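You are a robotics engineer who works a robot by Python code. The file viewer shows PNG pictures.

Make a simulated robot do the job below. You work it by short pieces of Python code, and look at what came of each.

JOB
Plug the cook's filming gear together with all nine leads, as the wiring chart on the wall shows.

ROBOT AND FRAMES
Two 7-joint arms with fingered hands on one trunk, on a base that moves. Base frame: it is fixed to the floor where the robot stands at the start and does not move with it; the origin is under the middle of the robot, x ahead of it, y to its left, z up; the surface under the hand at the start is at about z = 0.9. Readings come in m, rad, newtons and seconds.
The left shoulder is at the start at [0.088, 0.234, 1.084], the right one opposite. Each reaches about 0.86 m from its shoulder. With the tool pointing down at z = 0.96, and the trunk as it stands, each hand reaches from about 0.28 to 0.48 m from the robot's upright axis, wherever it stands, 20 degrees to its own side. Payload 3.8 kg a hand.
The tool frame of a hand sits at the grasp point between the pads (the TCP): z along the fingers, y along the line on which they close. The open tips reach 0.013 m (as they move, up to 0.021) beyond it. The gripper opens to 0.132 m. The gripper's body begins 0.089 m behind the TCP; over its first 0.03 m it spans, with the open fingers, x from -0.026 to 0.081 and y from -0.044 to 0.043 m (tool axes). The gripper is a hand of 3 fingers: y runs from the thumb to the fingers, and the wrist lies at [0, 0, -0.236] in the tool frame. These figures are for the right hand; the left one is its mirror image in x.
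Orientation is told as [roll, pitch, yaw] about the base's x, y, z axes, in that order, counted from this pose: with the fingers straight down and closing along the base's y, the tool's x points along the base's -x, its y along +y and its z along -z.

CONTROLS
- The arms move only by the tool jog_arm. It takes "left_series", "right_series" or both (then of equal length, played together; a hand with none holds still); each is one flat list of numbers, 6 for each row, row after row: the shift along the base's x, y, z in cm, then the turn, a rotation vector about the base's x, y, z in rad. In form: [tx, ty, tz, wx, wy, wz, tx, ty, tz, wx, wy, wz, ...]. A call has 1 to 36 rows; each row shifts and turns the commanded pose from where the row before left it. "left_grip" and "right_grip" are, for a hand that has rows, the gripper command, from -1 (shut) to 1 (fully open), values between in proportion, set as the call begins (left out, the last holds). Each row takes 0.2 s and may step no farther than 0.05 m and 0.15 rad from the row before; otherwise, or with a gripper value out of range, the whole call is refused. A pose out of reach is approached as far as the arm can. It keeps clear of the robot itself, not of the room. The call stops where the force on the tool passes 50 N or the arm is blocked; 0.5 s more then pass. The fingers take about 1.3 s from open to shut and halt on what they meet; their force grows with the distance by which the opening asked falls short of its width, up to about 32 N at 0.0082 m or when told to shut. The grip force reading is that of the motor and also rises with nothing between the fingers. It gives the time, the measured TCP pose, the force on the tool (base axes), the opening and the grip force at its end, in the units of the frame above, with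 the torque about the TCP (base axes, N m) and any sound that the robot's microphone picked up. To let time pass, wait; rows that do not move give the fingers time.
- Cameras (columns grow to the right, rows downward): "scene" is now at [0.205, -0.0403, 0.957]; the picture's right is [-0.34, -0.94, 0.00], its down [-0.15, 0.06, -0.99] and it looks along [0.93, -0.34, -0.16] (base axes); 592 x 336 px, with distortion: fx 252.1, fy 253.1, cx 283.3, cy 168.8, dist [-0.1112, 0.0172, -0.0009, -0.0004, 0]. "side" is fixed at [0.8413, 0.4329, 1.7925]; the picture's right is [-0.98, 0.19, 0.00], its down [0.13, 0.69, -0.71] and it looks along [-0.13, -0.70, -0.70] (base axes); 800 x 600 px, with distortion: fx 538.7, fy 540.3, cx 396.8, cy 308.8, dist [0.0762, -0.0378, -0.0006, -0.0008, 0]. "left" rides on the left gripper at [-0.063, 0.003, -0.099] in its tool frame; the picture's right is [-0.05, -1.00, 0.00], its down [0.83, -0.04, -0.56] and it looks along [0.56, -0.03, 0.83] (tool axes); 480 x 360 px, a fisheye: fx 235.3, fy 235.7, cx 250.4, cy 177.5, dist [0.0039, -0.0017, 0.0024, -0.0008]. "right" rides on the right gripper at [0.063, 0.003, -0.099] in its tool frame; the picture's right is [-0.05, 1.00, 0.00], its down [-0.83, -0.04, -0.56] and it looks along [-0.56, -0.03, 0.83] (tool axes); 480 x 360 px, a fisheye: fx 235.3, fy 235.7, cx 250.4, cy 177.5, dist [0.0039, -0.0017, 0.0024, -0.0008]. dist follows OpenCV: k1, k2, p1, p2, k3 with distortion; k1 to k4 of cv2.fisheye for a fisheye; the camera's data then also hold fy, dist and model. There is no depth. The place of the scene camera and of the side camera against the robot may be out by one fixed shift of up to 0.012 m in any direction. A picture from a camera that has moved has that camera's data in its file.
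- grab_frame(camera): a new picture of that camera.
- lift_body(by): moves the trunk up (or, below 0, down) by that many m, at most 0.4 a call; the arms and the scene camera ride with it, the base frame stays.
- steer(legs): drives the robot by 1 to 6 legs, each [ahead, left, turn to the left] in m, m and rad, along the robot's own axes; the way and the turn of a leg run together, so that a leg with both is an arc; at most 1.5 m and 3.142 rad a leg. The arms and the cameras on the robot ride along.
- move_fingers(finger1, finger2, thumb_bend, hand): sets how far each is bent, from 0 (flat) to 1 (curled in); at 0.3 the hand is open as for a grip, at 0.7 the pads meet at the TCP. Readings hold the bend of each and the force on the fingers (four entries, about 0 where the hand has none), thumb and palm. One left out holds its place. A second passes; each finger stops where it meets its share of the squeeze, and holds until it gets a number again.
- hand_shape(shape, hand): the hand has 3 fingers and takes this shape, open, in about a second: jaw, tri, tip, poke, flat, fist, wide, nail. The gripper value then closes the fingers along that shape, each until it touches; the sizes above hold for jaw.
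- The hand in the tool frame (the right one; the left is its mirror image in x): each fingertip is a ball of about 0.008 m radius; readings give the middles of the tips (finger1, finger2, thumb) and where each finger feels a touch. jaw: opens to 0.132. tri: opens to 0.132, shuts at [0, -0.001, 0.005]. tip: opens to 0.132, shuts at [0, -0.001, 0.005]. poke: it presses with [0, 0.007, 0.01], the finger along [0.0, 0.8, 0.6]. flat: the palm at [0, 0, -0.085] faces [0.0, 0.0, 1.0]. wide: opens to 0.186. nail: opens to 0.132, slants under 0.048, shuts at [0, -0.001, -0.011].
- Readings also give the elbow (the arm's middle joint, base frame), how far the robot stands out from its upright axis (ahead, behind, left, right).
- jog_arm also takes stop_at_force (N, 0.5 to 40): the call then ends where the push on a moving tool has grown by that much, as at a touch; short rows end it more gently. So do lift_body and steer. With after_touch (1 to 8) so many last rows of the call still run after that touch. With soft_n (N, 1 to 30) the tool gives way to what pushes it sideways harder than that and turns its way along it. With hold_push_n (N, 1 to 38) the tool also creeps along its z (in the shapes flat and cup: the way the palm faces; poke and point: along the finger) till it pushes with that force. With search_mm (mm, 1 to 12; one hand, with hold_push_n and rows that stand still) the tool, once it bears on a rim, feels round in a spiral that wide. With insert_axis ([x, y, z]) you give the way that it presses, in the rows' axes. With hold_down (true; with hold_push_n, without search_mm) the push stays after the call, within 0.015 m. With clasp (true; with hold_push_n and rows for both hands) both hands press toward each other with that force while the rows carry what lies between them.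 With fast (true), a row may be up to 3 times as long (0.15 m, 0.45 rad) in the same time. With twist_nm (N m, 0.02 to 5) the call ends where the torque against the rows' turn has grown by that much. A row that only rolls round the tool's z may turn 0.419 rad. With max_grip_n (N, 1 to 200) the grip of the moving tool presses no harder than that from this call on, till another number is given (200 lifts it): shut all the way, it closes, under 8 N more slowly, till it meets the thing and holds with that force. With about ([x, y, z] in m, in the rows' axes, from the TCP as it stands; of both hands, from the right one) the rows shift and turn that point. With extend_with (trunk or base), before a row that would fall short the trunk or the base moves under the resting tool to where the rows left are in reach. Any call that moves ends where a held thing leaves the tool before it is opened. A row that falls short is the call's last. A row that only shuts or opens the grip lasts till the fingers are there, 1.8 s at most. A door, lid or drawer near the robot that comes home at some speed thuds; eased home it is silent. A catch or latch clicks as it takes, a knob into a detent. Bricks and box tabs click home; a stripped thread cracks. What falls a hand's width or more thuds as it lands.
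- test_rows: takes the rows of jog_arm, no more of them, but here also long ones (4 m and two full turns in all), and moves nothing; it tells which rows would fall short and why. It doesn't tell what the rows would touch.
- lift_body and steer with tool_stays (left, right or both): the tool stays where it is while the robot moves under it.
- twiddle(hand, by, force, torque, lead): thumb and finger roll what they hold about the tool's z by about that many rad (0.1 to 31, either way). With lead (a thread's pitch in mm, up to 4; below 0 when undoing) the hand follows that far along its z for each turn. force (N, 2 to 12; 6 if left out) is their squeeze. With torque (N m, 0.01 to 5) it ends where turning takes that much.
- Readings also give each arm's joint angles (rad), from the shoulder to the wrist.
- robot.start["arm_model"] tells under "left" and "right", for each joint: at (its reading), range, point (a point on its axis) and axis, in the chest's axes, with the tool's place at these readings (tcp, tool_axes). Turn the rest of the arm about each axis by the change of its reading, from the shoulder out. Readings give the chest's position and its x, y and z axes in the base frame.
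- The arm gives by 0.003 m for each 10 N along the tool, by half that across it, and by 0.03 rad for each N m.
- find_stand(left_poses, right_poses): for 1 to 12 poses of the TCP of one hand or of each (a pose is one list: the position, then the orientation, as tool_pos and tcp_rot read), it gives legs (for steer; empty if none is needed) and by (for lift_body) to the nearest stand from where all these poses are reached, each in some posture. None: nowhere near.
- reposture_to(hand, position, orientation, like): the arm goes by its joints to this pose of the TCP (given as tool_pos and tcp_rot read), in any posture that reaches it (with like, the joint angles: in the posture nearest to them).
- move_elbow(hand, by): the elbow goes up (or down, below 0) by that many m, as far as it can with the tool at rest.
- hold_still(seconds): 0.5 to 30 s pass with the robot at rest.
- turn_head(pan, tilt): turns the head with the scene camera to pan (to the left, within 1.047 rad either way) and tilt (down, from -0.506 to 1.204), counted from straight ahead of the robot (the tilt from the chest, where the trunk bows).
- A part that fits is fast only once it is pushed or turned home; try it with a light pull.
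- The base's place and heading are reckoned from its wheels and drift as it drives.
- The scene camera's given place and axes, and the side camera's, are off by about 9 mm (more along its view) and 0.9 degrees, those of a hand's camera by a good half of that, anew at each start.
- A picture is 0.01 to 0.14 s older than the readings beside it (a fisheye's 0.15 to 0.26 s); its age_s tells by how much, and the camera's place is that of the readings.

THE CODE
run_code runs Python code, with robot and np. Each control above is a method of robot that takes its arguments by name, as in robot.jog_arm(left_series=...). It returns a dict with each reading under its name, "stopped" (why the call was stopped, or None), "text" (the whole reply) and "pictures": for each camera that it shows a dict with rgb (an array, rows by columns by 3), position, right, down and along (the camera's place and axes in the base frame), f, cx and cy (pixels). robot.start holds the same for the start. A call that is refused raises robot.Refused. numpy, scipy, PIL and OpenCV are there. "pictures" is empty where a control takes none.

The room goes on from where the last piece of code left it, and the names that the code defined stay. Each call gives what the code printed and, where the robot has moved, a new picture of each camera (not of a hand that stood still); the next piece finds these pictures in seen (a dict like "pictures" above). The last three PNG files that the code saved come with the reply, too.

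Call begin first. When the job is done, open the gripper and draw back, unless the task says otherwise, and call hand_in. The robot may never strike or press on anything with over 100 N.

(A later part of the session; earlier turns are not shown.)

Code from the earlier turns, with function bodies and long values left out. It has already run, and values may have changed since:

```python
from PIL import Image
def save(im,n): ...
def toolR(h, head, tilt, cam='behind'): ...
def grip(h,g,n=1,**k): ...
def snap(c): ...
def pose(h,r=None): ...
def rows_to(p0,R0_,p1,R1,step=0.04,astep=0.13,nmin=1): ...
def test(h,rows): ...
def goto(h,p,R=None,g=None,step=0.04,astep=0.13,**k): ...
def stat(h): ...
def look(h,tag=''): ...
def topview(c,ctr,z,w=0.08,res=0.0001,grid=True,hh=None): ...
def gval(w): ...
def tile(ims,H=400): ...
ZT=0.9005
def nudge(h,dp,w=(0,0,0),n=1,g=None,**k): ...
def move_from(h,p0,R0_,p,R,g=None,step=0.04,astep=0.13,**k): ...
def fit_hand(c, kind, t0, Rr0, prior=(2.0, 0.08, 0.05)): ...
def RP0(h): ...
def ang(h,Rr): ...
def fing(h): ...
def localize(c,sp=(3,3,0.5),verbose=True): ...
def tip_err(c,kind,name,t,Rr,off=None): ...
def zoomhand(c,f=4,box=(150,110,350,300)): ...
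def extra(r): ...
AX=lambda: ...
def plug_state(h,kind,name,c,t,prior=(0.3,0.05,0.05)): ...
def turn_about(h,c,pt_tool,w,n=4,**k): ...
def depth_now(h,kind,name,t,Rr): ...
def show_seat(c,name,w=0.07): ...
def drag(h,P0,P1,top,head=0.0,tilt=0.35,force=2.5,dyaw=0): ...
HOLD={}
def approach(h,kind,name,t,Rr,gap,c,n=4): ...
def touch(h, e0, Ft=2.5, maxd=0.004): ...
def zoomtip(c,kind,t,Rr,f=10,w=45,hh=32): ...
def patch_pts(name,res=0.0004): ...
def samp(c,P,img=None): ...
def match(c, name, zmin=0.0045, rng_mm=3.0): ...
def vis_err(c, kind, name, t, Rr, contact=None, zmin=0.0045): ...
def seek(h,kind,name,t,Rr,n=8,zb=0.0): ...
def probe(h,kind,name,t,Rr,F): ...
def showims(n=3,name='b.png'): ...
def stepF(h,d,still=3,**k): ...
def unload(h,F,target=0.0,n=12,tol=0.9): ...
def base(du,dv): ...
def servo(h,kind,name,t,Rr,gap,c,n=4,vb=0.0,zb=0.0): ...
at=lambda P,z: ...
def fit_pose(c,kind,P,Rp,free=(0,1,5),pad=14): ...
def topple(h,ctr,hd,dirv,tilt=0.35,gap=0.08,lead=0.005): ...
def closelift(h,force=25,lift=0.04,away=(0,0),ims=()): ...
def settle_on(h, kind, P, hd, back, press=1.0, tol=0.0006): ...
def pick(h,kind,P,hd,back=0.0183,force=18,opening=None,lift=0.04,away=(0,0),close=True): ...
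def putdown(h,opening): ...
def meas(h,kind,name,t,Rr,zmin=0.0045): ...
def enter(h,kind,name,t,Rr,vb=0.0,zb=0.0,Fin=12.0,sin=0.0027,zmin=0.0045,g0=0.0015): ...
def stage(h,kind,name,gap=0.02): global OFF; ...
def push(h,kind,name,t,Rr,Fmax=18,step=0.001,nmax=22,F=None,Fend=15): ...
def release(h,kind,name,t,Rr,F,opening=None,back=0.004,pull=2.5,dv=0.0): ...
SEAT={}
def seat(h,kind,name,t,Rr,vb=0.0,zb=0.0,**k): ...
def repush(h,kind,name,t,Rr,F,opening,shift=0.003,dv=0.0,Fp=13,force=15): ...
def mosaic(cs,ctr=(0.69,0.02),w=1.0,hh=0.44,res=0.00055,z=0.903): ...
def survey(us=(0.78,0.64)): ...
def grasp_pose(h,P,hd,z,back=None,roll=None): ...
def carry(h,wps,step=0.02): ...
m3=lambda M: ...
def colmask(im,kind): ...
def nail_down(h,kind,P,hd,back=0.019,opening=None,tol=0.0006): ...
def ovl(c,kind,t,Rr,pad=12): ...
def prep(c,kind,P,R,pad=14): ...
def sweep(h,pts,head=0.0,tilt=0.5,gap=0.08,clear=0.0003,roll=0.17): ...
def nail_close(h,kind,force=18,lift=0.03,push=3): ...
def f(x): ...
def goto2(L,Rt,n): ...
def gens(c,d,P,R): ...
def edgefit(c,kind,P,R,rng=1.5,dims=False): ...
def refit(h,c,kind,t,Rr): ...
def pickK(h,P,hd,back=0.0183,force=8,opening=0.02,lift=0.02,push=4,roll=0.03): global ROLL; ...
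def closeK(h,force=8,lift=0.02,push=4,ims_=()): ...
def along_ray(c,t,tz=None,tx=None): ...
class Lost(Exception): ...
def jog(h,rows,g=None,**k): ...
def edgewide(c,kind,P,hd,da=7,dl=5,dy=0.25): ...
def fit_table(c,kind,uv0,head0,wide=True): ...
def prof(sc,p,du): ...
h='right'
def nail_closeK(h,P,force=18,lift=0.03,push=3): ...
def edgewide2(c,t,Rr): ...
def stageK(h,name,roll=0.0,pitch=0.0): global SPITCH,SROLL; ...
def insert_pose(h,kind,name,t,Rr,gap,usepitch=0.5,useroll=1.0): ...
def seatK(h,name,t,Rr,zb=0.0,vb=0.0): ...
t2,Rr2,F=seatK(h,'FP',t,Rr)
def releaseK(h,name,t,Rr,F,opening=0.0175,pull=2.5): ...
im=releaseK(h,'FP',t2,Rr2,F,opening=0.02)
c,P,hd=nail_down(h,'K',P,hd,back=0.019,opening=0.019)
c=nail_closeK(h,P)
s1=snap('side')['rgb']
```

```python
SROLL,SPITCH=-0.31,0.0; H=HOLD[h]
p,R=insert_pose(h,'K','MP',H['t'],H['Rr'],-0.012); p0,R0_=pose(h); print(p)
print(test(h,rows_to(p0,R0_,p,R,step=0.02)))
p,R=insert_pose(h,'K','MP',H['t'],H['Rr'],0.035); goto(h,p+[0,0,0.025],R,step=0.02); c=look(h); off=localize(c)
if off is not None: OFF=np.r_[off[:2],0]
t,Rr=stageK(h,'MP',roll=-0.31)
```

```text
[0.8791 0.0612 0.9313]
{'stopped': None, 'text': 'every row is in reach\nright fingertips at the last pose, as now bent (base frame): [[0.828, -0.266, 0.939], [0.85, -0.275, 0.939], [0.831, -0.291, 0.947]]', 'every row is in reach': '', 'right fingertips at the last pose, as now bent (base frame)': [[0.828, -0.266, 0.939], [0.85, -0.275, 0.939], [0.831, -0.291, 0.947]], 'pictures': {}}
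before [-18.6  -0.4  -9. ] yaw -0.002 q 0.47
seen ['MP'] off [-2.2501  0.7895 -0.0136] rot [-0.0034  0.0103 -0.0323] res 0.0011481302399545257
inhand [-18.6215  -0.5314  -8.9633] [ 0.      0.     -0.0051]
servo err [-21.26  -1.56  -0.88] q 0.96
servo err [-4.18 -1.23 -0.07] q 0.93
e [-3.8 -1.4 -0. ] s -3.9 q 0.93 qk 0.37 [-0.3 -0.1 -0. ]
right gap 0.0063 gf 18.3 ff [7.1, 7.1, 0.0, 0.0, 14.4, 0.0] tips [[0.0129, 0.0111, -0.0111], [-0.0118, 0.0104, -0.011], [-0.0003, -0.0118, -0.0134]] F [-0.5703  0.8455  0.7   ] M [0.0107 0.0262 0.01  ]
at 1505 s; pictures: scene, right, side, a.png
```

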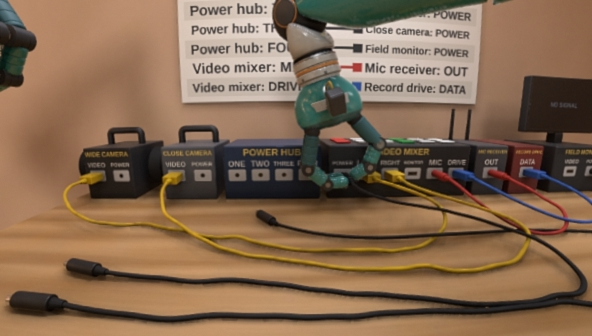

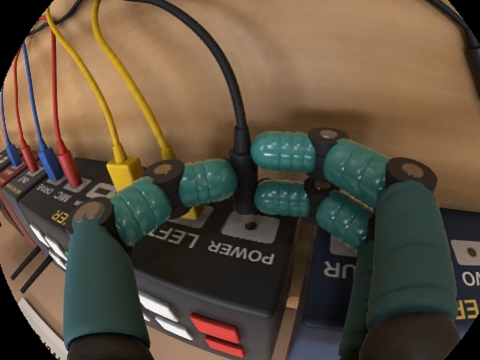

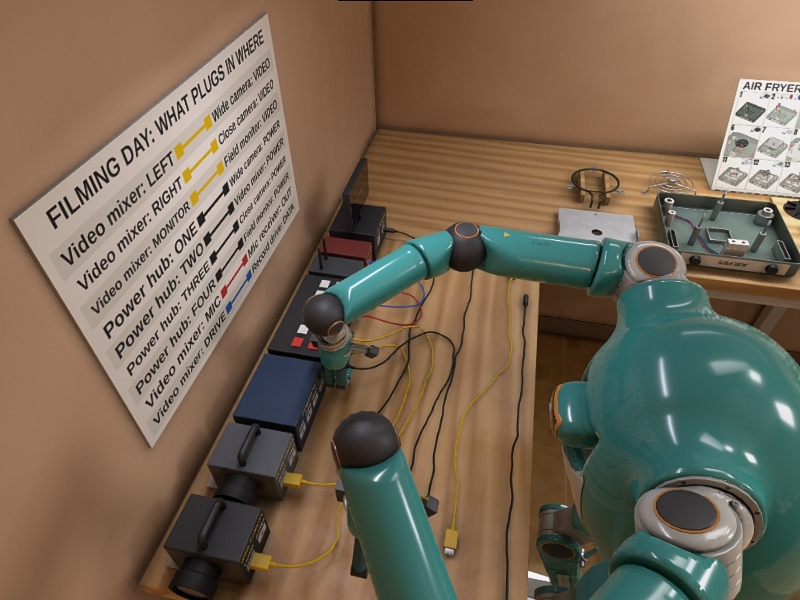

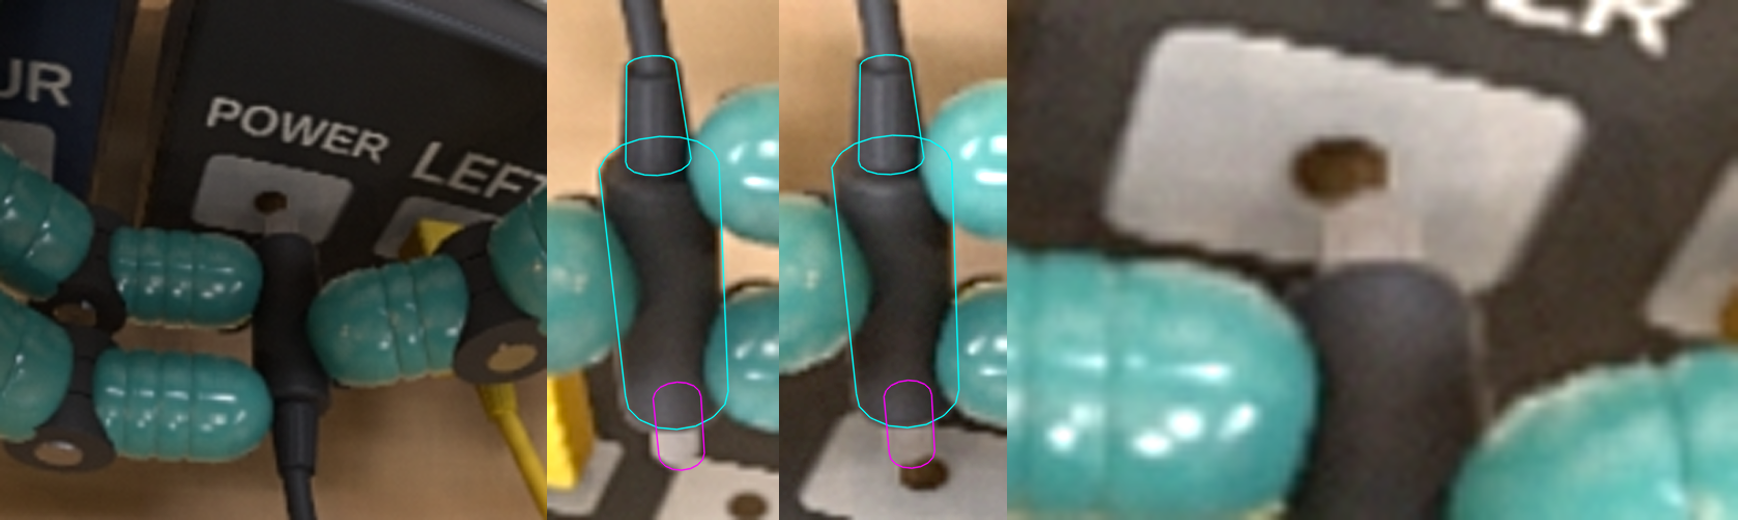

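```python
t2,Rr2,F=seatK(h,'MP',t,Rr,vb=0.0002)
```

```text
free F [-0.   0.2  0.1] e [-3.9 -1.4 -0. ] s -3.9 q 0.93 slip [-0.3 -0.1] yaw -0.01
free F [ 0.1  0.4 -0.1] e [-2.3 -0.3  0.8] s -1.3 q 0.91 slip [-0.8 -0.3] yaw -0.02
free F [-0.  -0.1  0. ] e [-1.9  0.4 -0.7] s -2.8 q 0.92 slip [-0.7 -0.4] yaw -0.02
free F [ 0.2 -0.1 -0.3] e [-0.9  0.5  0.3] s -0.5 q 0.91 slip [-0.7 -0.3] yaw -0.02
cont F [-0.4  0.  -1.1] e [-0.9  0.6  0.7] s -0.0 q 0.91 slip [-0.  -0.2] yaw -0.01
cont F [-1.3 -0.3 -0.8] e [-0.1  0.4  0.6] s 0.6 q 0.91 slip [ 0.  -0.2] yaw -0.02
cont F [-1.9  1.1 -0.3] e [0.4 0.5 0.3] s 0.8 q 0.91 slip [-0.   0.3] yaw 0.01
cont F [-2.9  1.  -0.4] e [0.4 0.4 0.7] s 1.3 q 0.90 slip [0.2 0. ] yaw -0.00
cont F [-3.2  0.4 -0.4] e [1.4 0.3 0.5] s 2.0 q 0.90 slip [ 0.4 -0.1] yaw -0.00
cont F [-4.1  0.8  0.1] e [ 2.   0.1 -0.3] s 1.7 q 0.89 slip [-0.1  0.1] yaw 0.00
cont F [-5.   0.7  0.5] e [2.8 0.1 0.1] s 2.9 q 0.90 slip [ 0.4 -0.1] yaw -0.00
cont F [-6.1  0.7 -0.2] e [3.2 0.1 0.3] s 3.5 q 0.89 slip [ 0.6 -0. ] yaw -0.00
cont F [-7.3  0.5  0.1] e [2.9 0.4 0.9] s 4.0 q 0.88 slip [ 0.8 -0. ] yaw -0.01
entered True
right gap 0.0062 gf 17.7 ff [7.2, 7.2, 0.0, 0.1, 13.9, 0.1] tips [[0.0129, 0.0111, -0.0111], [-0.0118, 0.0095, -0.0105], [-0.0003, -0.0118, -0.0134]] F [-7.2381 -0.3164  0.6   ] M [ 0.0085 -0.0723  0.01  ]
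tip [4.1 1.5 1.1] F [-8.6  0.4  0.2] M [-0.   -0.1   0.01] ff [7.9, 7.8] 15.3
tip [4.6 0.7 0.5] F [-10.1   0.1  -0.3] M [ 0.   -0.06 -0.01] ff [8.0, 7.3] 15.6
tip [4.6 2.3 2.1] F [-11.2  -0.1   0.3] M [ 0.02 -0.12  0.05] ff [7.9, 7.3] 15.6
tip [5.5 0.8 1.4] F [-10.3  -0.6  -0.1] M [ 0.04 -0.1   0.09] ff [7.8, 8.5] 15.4
    ['heard: snap']
tip [6.  0.6 1.1] F [-11.1   0.5   0.8] M [ 0.09 -0.14  0.08] ff [7.6, 10.1] 15.5
tip [8.6 1.5 0.7] F [-14.    0.1   0. ] M [ 0.   -0.24  0.27] ff [7.7, 12.2] 15.2
after: e [7.1 0.6 1.1] s 8.3 q 0.92 qk 0.41 [ 1.4 -0.1 -0. ] ['heard: snap']
right gap 0.0064 gf 20.5 ff [7.5, 12.4, 0.0, 0.0, 15.2, 0.0] tips [[0.0129, 0.0111, -0.0111], [-0.0128, 0.0104, -0.0123], [-0.0003, -0.0118, -0.0134]] F [-14.2312   0.3366   0.3   ] M [-0.0151 -0.2231  0.22  ]
at 1527 s; pictures: scene, right, side, b.png, a.png
```

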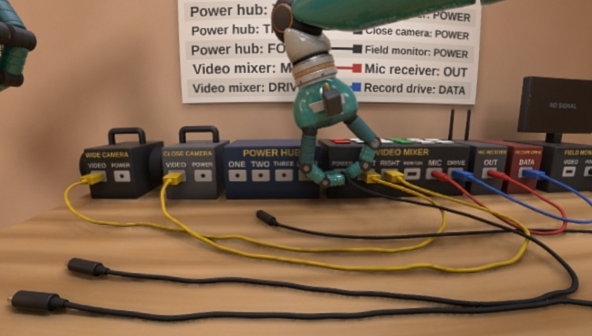

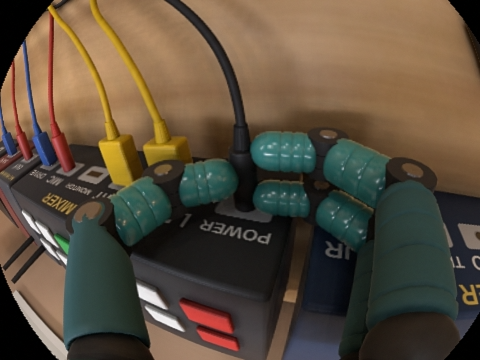

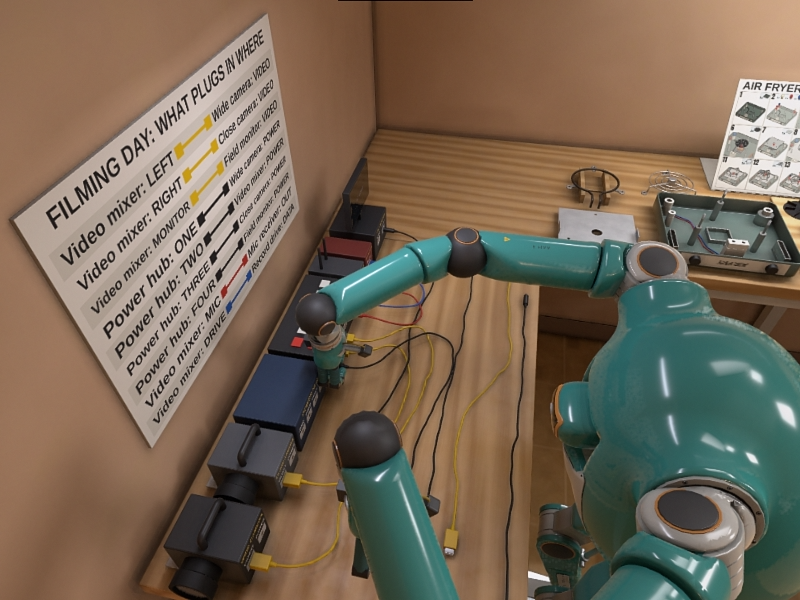

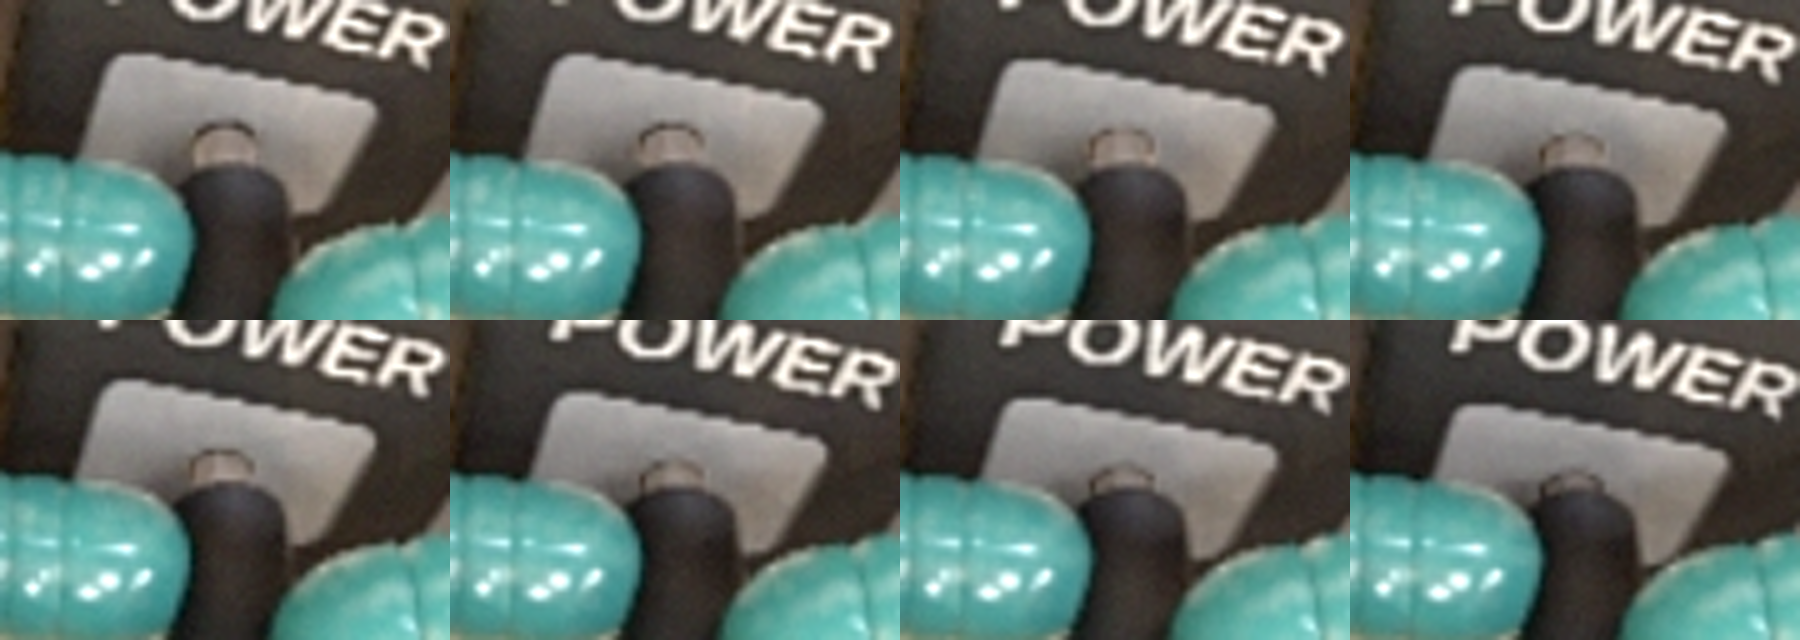

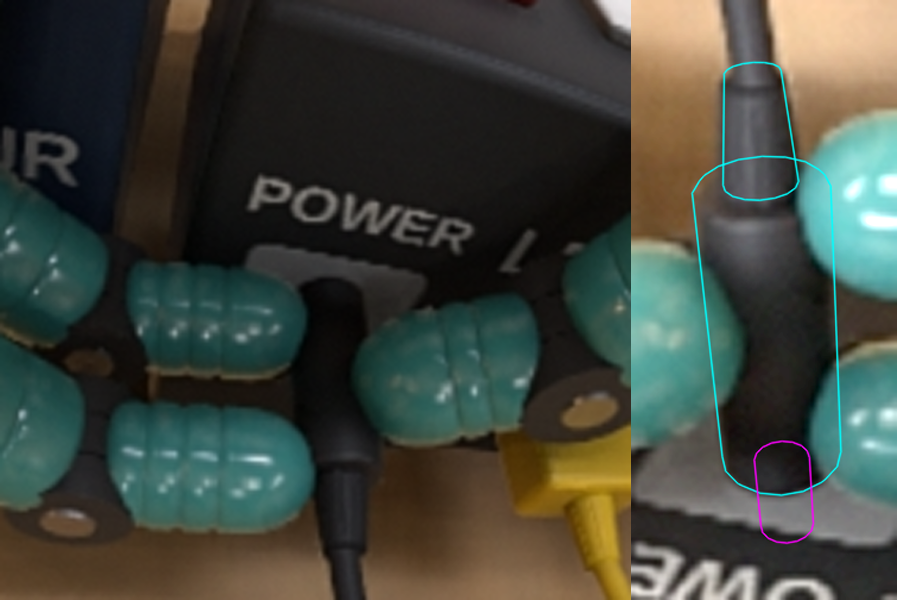

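```python
t2,Rr2,F=repush(h,'K','MP',t2,Rr2,F,opening=0.017,Fp=13,force=15)
im=releaseK(h,'MP',t2,Rr2,F); save(im,'b.png')
goto(h,[0.72,-0.02,1.06],toolR(h,0,0),g=gval(0.045)); c=look(h)
goto('left',[0.76,0.24,1.03],toolR('left',0,0),g=gval(0.045)); cl=look('left')
save(tile([topview(cl,[0.78,0.2],ZT+0.005,w=0.26,res=0.0004,hh=0.24),topview(c,[0.72,-0.02],ZT+0.005,w=0.3,res=0.0004,hh=0.24)],600),'c.png')
```

```text
unloaded F [-0.6  0.6  0.8]
open F [-0.2076 -0.0734  0.46  ]
right gap 0.0166 gf 0.1 ff [0.0, 0.0, 0.0, 0.0, 0.0, 0.0] tips [[0.012, 0.0161, -0.0106], [-0.0114, 0.0166, -0.0113], [-0.0002, -0.0164, -0.0118]] F [ 0.7782 -1.0837  1.2   ] M [ 0.0577 -0.0084  0.02  ]
inhand [-22.8273  -0.9027  -8.9633]
tip [8.5 0.2 0.2] F [-2.7  0.3 -0.2] M [ 0.06 -0.01  0.06] ff [6.1, 6.8] 12.1
tip [8.7 0.5 0.1] F [-5.3  0.1  0.1] M [0.01 0.01 0.  ] ff [6.6, 6.6] 12.4
tip [8.2 1.3 0.4] F [-7.8  0.1  0.1] M [-0.   -0.08  0.04] ff [7.5, 6.4] 12.3
tip [ 9.9  0.8 -0.9] F [-8.8  0.3 -0. ] M [ 0.   -0.09  0.05] ff [7.9, 6.6] 12.7
tip [10.   0.7 -0.5] F [-10.6   0.2   0.1] M [-0.05 -0.06  0.06] ff [8.8, 6.7] 13.3
tip [10.3  1.  -0.6] F [-13.8  -1.5   1.1] M [ 0.03 -0.12  0.03] ff [9.6, 6.2] 14.9
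after repush s 9.2
unloaded F [2.1 0.3 0.2]
pulled: s 9.1
unloaded F [ 0.2 -0.3  0. ]
right gap 0.0169 gf 0.1 ff [0.0, 0.2, 0.0, 0.0, 0.1, 0.0] tips [[0.0122, 0.0181, -0.01], [-0.0118, 0.0174, -0.011], [0.0, -0.0183, -0.0119]] F [-0.2684 -0.6542  0.3   ] M [-0.0169  0.0146  0.    ]
released: e [ 8.9 -0.1  0.3] s 9.3 q 0.92
at 1557 s; pictures: scene, right, left, side, b.png, c.png
```

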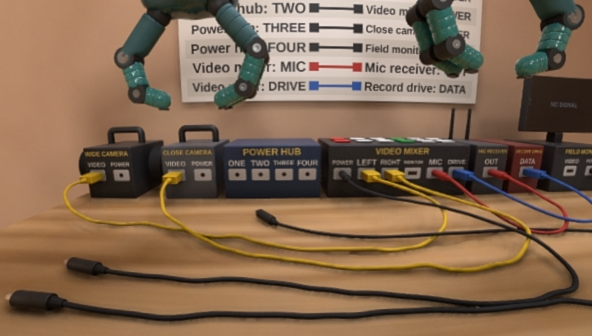

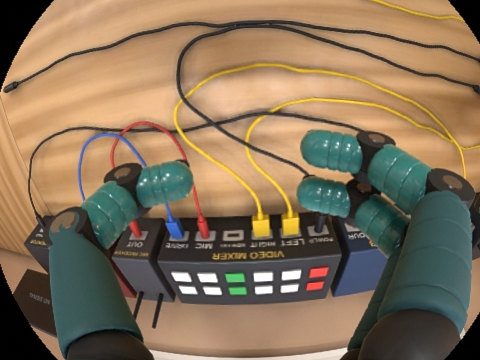

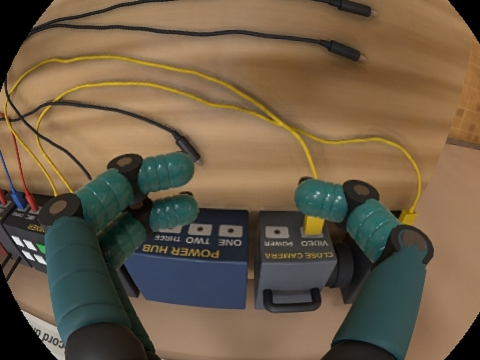

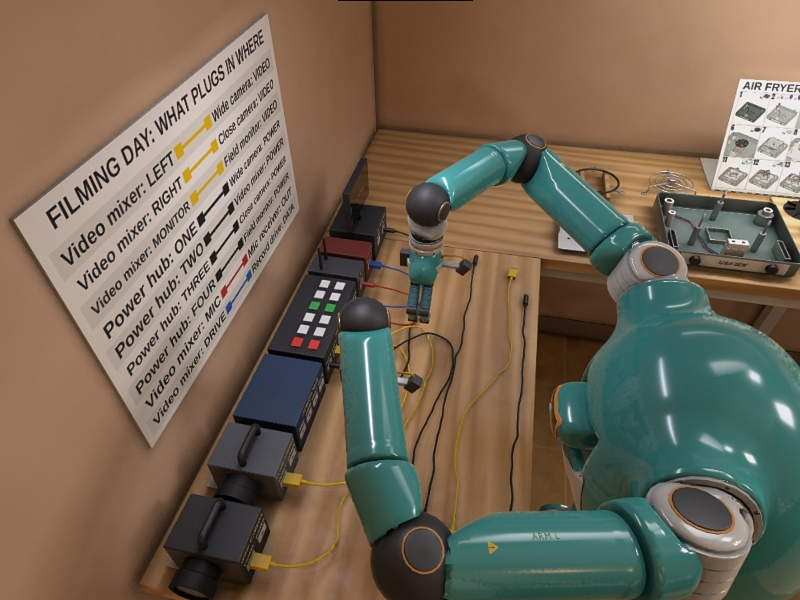

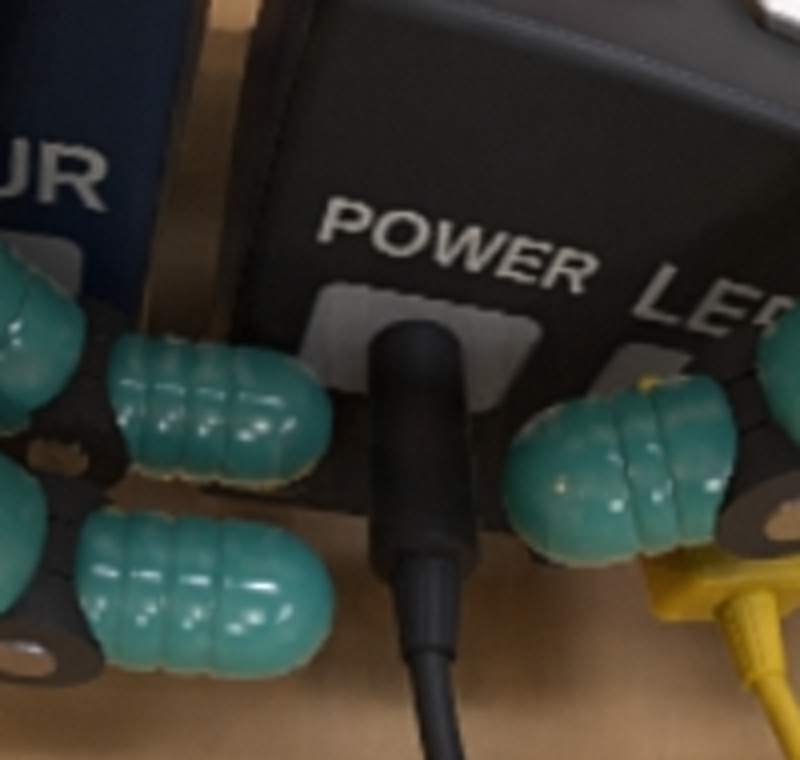

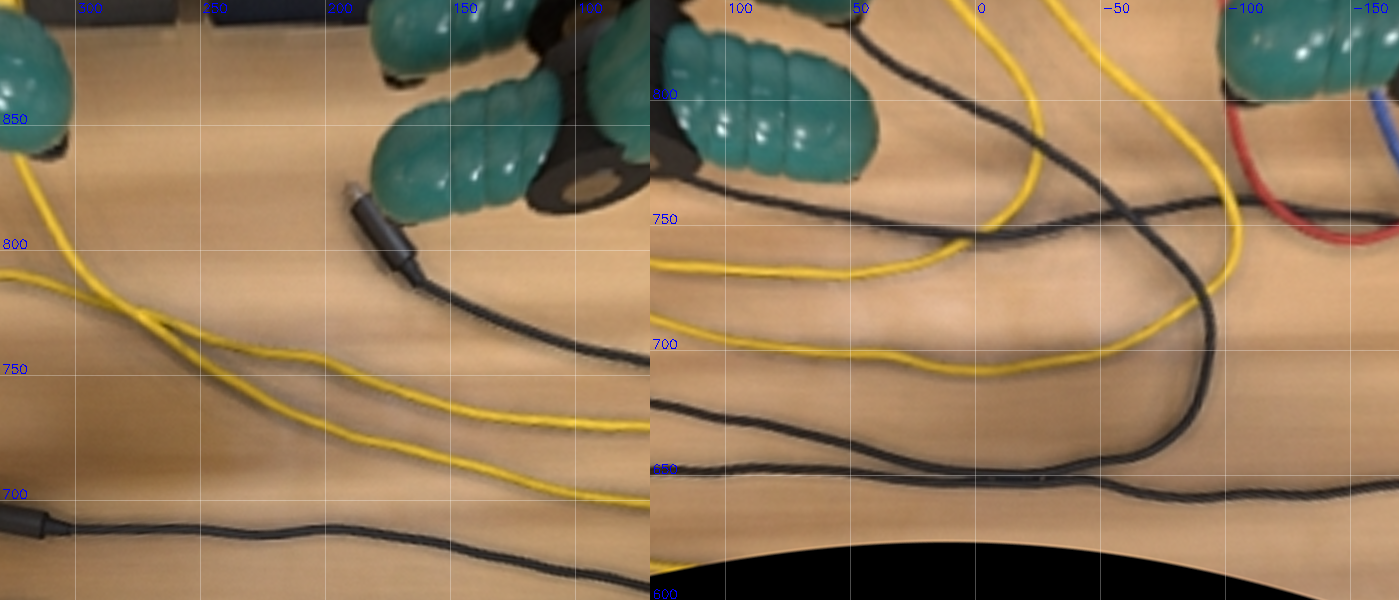

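```python
goto('right',[0.68,-0.12,1.06])
h='left'; P,hd,_=fit_table(cl,'K',[0.819,0.186],0.62); print(P,hd)
c,P,hd=nail_down(h,'K',P,hd,back=0.0198,opening=0.02)
assert c['tcp'][2]<0.9
c=nail_closeK(h,P); save(np.array(Image.open('a.png')),'c.png')
def approachK(h,name,roll,pitch=0.0):
    global SROLL,SPITCH,OFF
    SROLL,SPITCH=roll,pitch; H=HOLD[h]
    p,R=insert_pose(h,'K',name,H['t'],H['Rr'],0.035); goto(h,p+[0,0,0.025],R,step=0.02); c=look(h); off=localize(c)
    if off is not None: OFF=np.r_[off[:2],0]
    return stageK(h,name,roll,pitch)
carry(h,[(0.81,0.15,0.955,0.3)])
t,Rr=approachK(h,'H4',-0.14)
```

```text
[0.8191 0.1856 0.9064] 0.6165668391792659
weak edge fit 0.34
err [-0.7 -0.4] z 0.9080 Fz 0.5
err [ 0.5 -0.4] z 0.9081 Fz -1.2
STOPPED: stopped in row 10 (left hand): the force on the tool changed by as much as was asked; the commanded pose now lies on the row's line, as far along as the tool got
z 0.8971 t0 [20.8603 -0.2441 -9.2893] Fz 0.8
left gap 0.0207 gf 0.0 ff [0.0, 0.0, 0.0, 0.0, 0.8, 0.0] tips [[-0.0121, 0.0175, -0.0108], [0.0122, 0.0171, -0.0102], [-0.0005, -0.0191, -0.0123]] F [ 1.0618 -0.2064  0.8   ] M [ 0.0169 -0.0146 -0.01  ]
z closed 0.8966
left gap 0.0075 gf 4.8 ff [2.4, 2.6, 0.0, 0.1, 4.3, 0.1] tips [[-0.0118, 0.0102, -0.0106], [0.012, 0.0108, -0.0109], [-0.0002, -0.0139, -0.0116]] F [ 0.7313 -0.453   2.1   ] M [0.0092 0.0039 0.    ]
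left gap 0.0047 gf 17.9 ff [6.9, 7.3, 0.1, 0.0, 14.2, 0.0] tips [[-0.0122, 0.0086, -0.0112], [0.0121, 0.0099, -0.0107], [0.0001, -0.0126, -0.0129]] F [0.4764 0.416  0.6   ] M [0.0277 0.0116 0.03  ]
t0 [21.  -0.4 -9.8] fit@-8 [23.  -2.4 -8. ] tz from tx -10.1 yaw 0.063 q 0.66
inhand [21.9175 -2.3    -9.0672]
left p [0.8087 0.1513 0.955 ] z-axis [-0.0002  0.0041 -1.    ] x-axis [0.9552 0.2959 0.001 ] F [ 0.2163 -0.7767  0.5   ] gap 0.0047 q [1.836, 0.515, -1.206, 1.257, 1.566, -1.655, -0.14]
seen ['H3', 'CP'] off [-1.7787 -0.0373 -0.6926] rot [-0.3296  0.2081  0.0148] res 0.04463367895488091
before [21.6 -2.1 -9.1] yaw 0.063 q 0.45
seen ['H4', 'CP', 'H3'] off [-1.9316  0.4743  0.0585] rot [-0.7194 -0.0343  0.7637] res 0.18554312190201472
inhand [21.7834 -2.0243 -9.0672] [0.     0.     0.0605]
servo err [-19.59  -0.65  -0.07] q 0.98
servo err [-6.18 -0.31 -0.42] q 0.98
e [-6.  -0.5 -0.5] s -6.6 q 0.98 qk 0.48 [ 0.4  0.2 -0. ]
left gap 0.0049 gf 17.9 ff [7.8, 7.9, 0.0, 0.1, 15.9, 0.0] tips [[-0.0122, 0.0086, -0.0112], [0.012, 0.0092, -0.0115], [0.0001, -0.0126, -0.0129]] F [ 0.5854 -0.6224 -0.6   ] M [-0.0262  0.0107 -0.02  ]
at 1580 s; pictures: scene, right, left, side, c.png, a.png
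```

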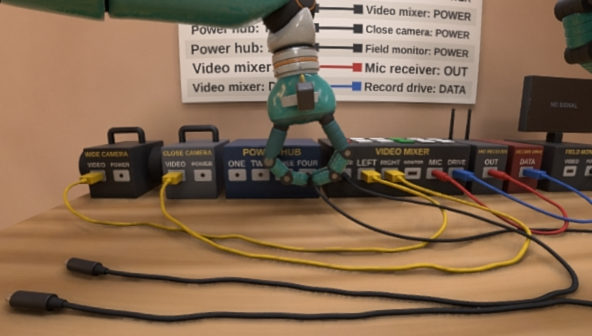

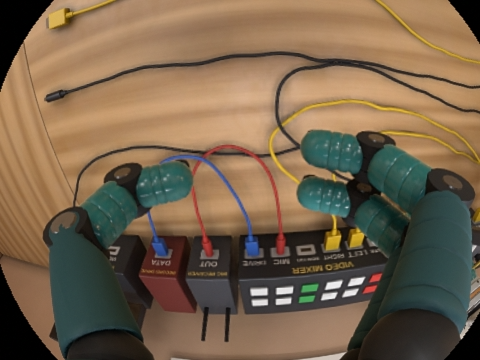

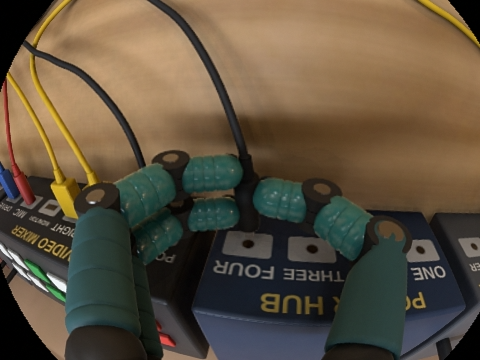

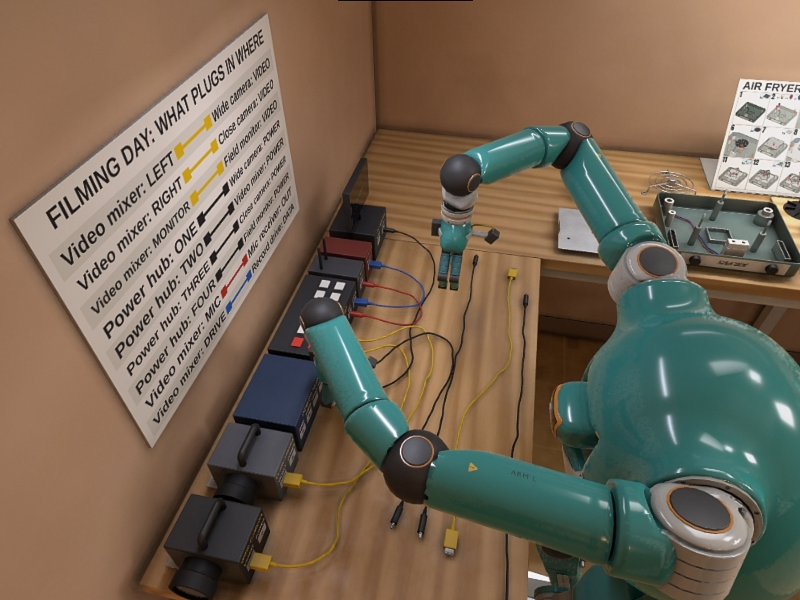

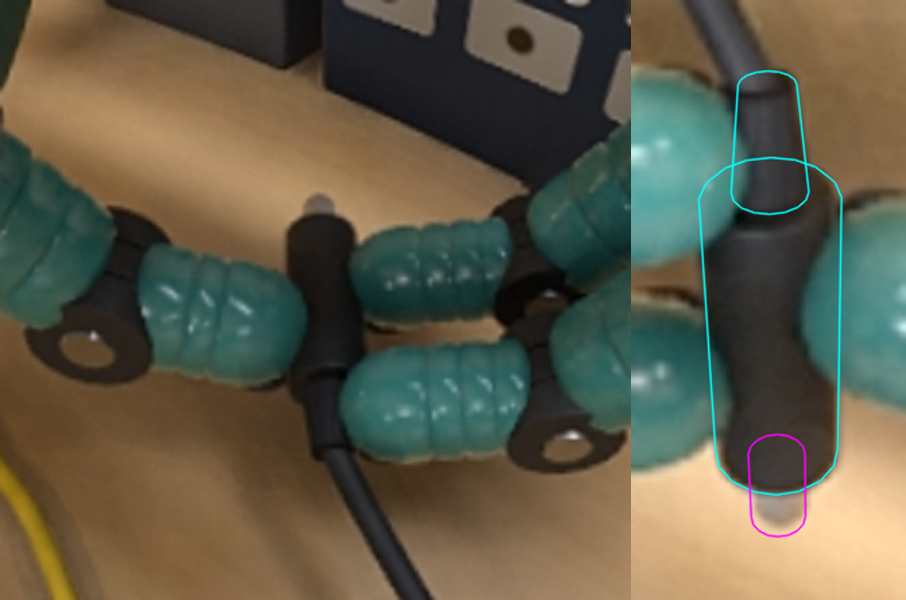

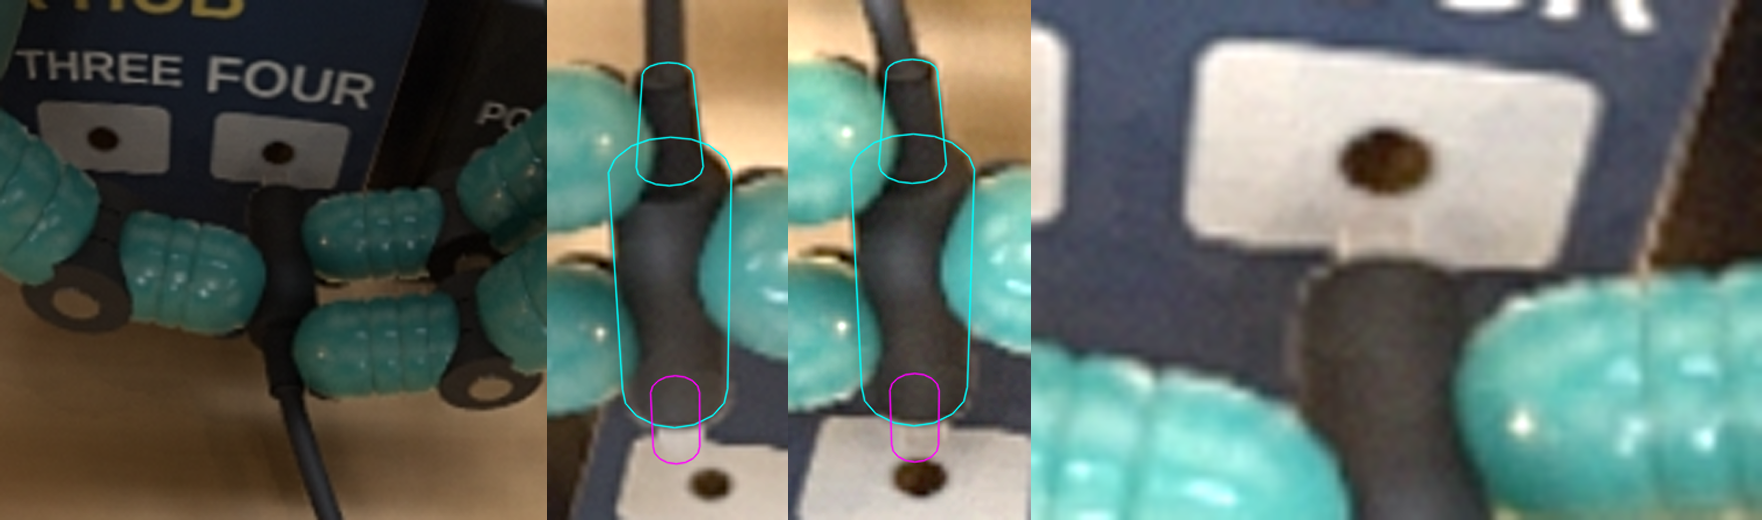

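```python
t2,Rr2,F=seatK(h,'H4',t,Rr,vb=-0.0003,zb=0.001)
```

```text
free F [ 0.1  0.2 -0. ] e [-5.8 -0.5 -0.5] s -6.5 q 0.98 slip [0.5 0.2] yaw 0.05
free F [0.2 0.  0.2] e [-1.5  0.2 -0.3] s -2.0 q 0.97 slip [ 0.4 -0. ] yaw 0.06
free F [-0.4  0.2 -0.2] e [-1.1  0.4  0.6] s -0.3 q 0.96 slip [ 0.3 -0.1] yaw 0.06
free F [-0.1 -0.5 -0.1] e [-2.   0.4  1.5] s -0.0 q 0.97 slip [ 0.3 -0.1] yaw 0.06
free F [-0.5  0.4 -0.2] e [-1.9 -0.7  0.5] s -1.3 q 0.97 slip [ 0.4 -0.1] yaw 0.06
free F [-0.1  0.2 -0.8] e [-1.9 -0.3  1.6] s 0.2 q 0.96 slip [-1.2 -0.1] yaw 0.07
free F [ 0.1  0.1 -0.2] e [-1.8 -0.2  1.6] s 0.2 q 0.96 slip [-1.2 -0.1] yaw 0.07
free F [-2.3  0.7 -0. ] e [-0.1 -0.4  1.4] s 1.7 q 0.96 slip [-1.1 -0.3] yaw 0.08
cont F [-3.   0.1 -0.1] e [ 0.9 -0.4  1.2] s 2.4 q 0.96 slip [-1.3 -0.3] yaw 0.08
cont F [-4.6  0.6 -0. ] e [ 1.3 -0.3  1.2] s 2.8 q 0.95 slip [-1.5 -0.5] yaw 0.09
cont F [-5.5  1.1 -0.2] e [ 1.3 -0.2  1.3] s 2.9 q 0.95 slip [-1.6 -0.7] yaw 0.09
cont F [-6.1  0.3 -0.3] e [1.2 0.2 2. ] s 3.7 q 0.94 slip [-1.8 -0.8] yaw 0.10
entered True
left gap 0.0038 gf 18.1 ff [10.1, 7.1, 0.0, 0.1, 16.9, 0.0] tips [[-0.0122, 0.0086, -0.0112], [0.012, 0.0092, -0.0115], [-0.0002, -0.0122, -0.0123]] F [-6.0939  1.3542  0.1   ] M [-0.0107 -0.0262  0.04  ]
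tip [ 3.6 -1.4  2.7] F [-5.4  0.8  0.1] M [-0.01 -0.01  0.03] ff [10.4, 8.4] 18.0
tip [ 4.2 -1.6  2.3] F [-7.5  0.6  0.2] M [-0.01 -0.04  0.05] ff [10.5, 8.7] 18.2
tip [ 4.8 -1.3  1.8] F [-9.5  0.3  0.8] M [-0.05 -0.09  0.04] ff [11.0, 9.0] 18.4
tip [ 5.4 -1.5  2.1] F [-11.4   0.7   0.7] M [-0.   -0.1   0.08] ff [11.4, 8.4] 18.8
tip [ 5.1 -1.4  1.2] F [-12.9   1.1   1.2] M [ 0.01 -0.11  0.06] ff [11.3, 8.2] 19.4
    ['heard: snap']
tip [ 7.8 -0.9  2.9] F [-10.    1.2   0.4] M [ 0.   -0.09  0.04] ff [10.9, 8.4] 19.0
tip [ 8.3 -0.8  2.5] F [-9.4  0.8  1. ] M [ 0.   -0.11  0.07] ff [10.8, 9.2] 18.9
tip [10.1 -2.1  0.9] F [-11.9   1.8   0.2] M [-0.01 -0.13  0.01] ff [11.2, 8.5] 19.4
tip [10.3 -2.1  0.9] F [-15.1   2.1   0.2] M [-0.01 -0.13  0.04] ff [12.0, 8.1] 19.9
after: e [7.9 0.  0.8] s 8.8 q 0.95 qk 0.56 [-1.9 -1.1  0. ] ['heard: snap']
left gap 0.0034 gf 20.0 ff [11.9, 8.2, 0.0, 0.0, 19.9, 0.1] tips [[-0.0122, 0.0086, -0.0112], [0.012, 0.0092, -0.0115], [-0.0002, -0.0122, -0.0123]] F [-14.5783   1.167   -0.3   ] M [-0.0198 -0.16    0.03  ]
at 1602 s; pictures: scene, left, side, b.png, a.png
```

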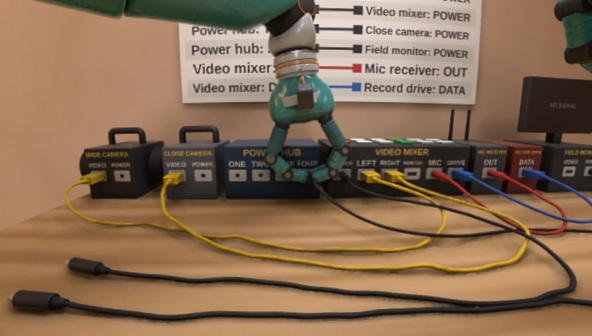

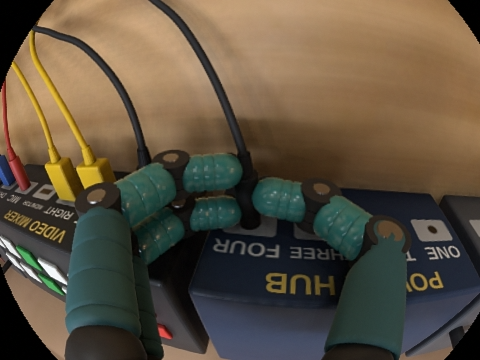

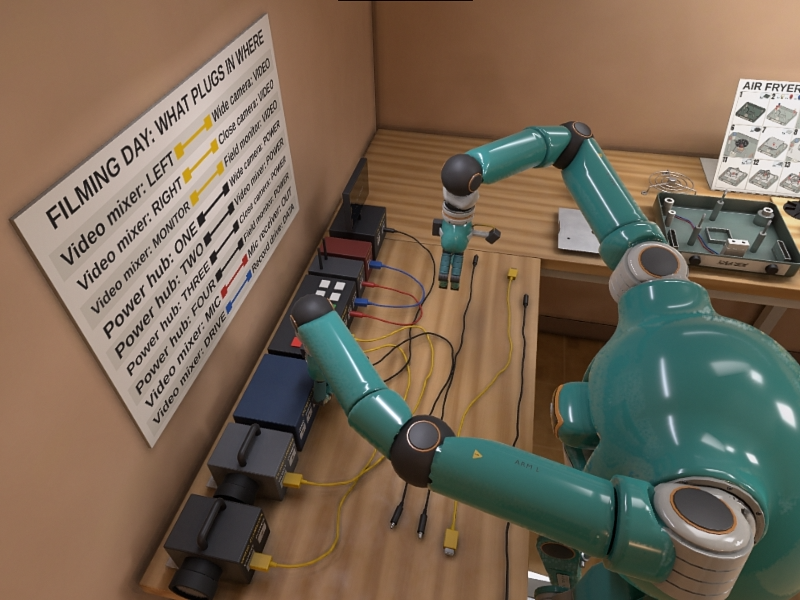

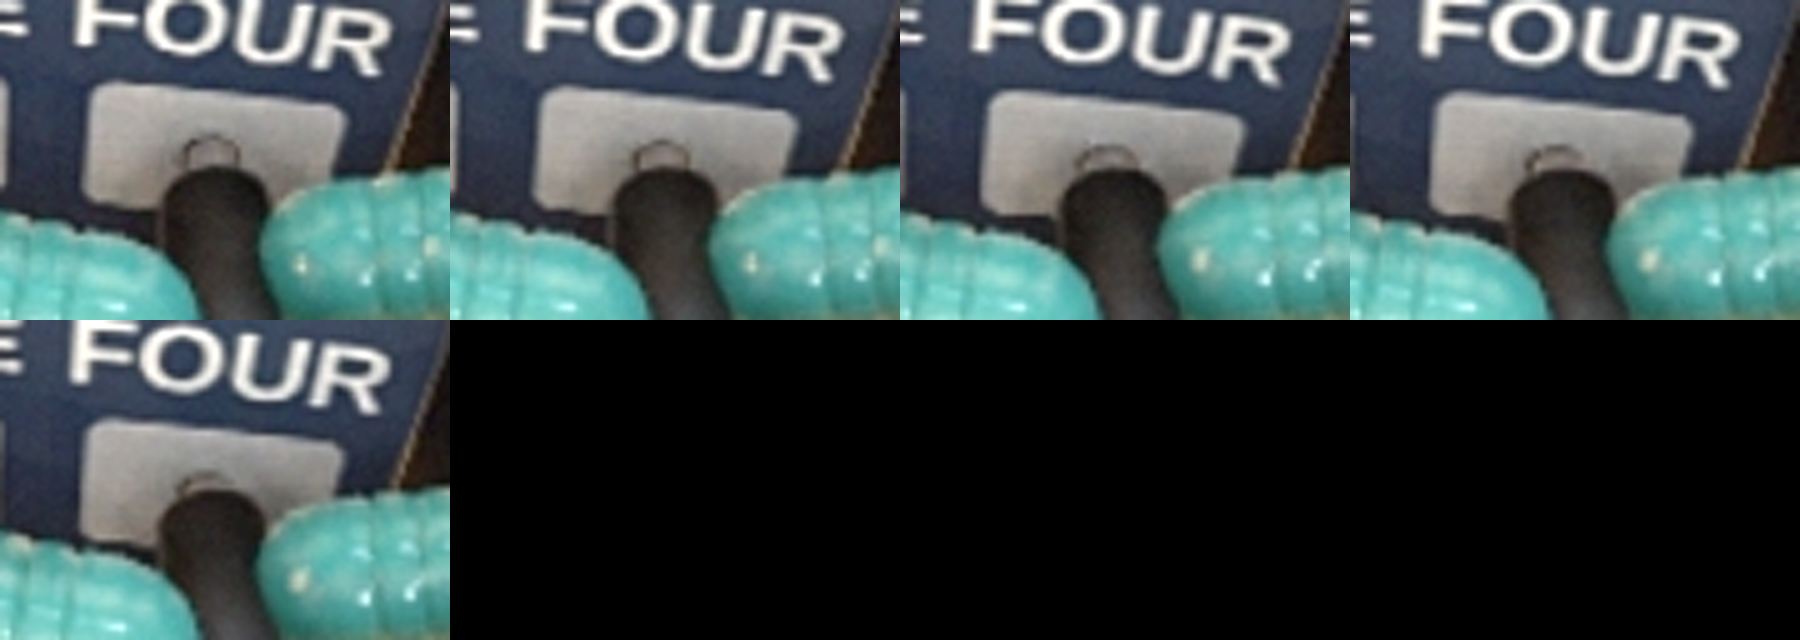

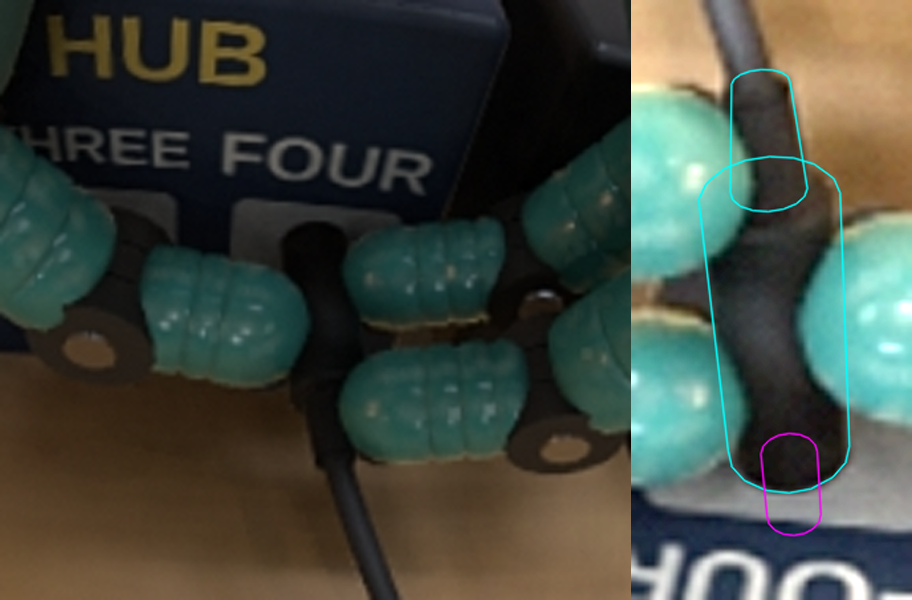

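```python
im=releaseK(h,'H4',t2,Rr2,F,opening=0.021); save(im,'b.png')
goto('left',[0.70,0.40,1.06],toolR('left',0,0))
h='right'; goto(h,[0.65,-0.30,1.03],toolR(h,-1.2,0),g=gval(0.03)); goto(h,[0.645,-0.37,0.98],toolR(h,-1.57,0)); c=look(h)
P,hd,_=fit_table(c,'K',[0.645,-0.393],-1.577); print(P,hd)
c,P,hd=nail_down(h,'K',P,hd,back=0.0193,opening=0.02)
assert c['tcp'][2]<0.9
c=nail_closeK(h,P)
```

```text
unloaded F [ 2.2 -0.3  0.9]
pulled: s 9.0
unloaded F [ 0.5 -0.7  0.2]
left gap 0.0204 gf 0.1 ff [0.0, 0.2, 0.0, 0.0, 0.0, 0.0] tips [[-0.0129, 0.0193, -0.0109], [0.0123, 0.0195, -0.011], [0.0005, -0.0212, -0.0115]] F [ 0.4999  0.1006 -0.2   ] M [0.   0.   0.01]
released: e [7.8 0.6 1. ] s 8.9 q 0.97
[ 0.6428 -0.3924  0.9064] -1.5794756694539518
err [ 0.6 -0.3] z 0.9088 Fz -0.8
STOPPED: stopped in row 10 (right hand): the force on the tool changed by as much as was asked; the commanded pose now lies on the row's line, as far along as the tool got
z 0.8971 t0 [-20.3363  -0.6762  -9.2225] Fz 0.6
right gap 0.0195 gf 0.1 ff [0.1, 0.1, 0.0, 0.0, 0.1, 0.0] tips [[0.0122, 0.0183, -0.0116], [-0.0128, 0.0177, -0.0114], [0.0003, -0.0187, -0.0126]] F [-0.1845 -0.0771  0.6   ] M [ 0.0116 -0.0277  0.01  ]
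z closed 0.8967
right gap 0.0083 gf 4.4 ff [2.8, 3.0, 0.0, 0.0, 3.7, 0.0] tips [[0.0123, 0.0107, -0.0109], [-0.0124, 0.0109, -0.0105], [0.0003, -0.0139, -0.0134]] F [1.4611 0.3941 3.2   ] M [ 0.0131 -0.0054  0.01  ]
right gap 0.0066 gf 12.8 ff [5.0, 5.2, 0.0, 0.0, 10.3, 0.0] tips [[0.0114, 0.0097, -0.0109], [-0.0122, 0.0103, -0.0103], [0.0, -0.0123, -0.0129]] F [ 0.3372  1.0081 -0.2   ] M [-0.0077  0.0185 -0.02  ]
t0 [-19.5  -0.6  -9.7] fit@-8 [-22.3  -2.5  -8. ] tz from tx -11.6 yaw -0.068 q 0.63
inhand [-21.0522  -2.3109  -9.5   ]
at 1637 s; pictures: scene, right, left, side, b.png, a.png
```

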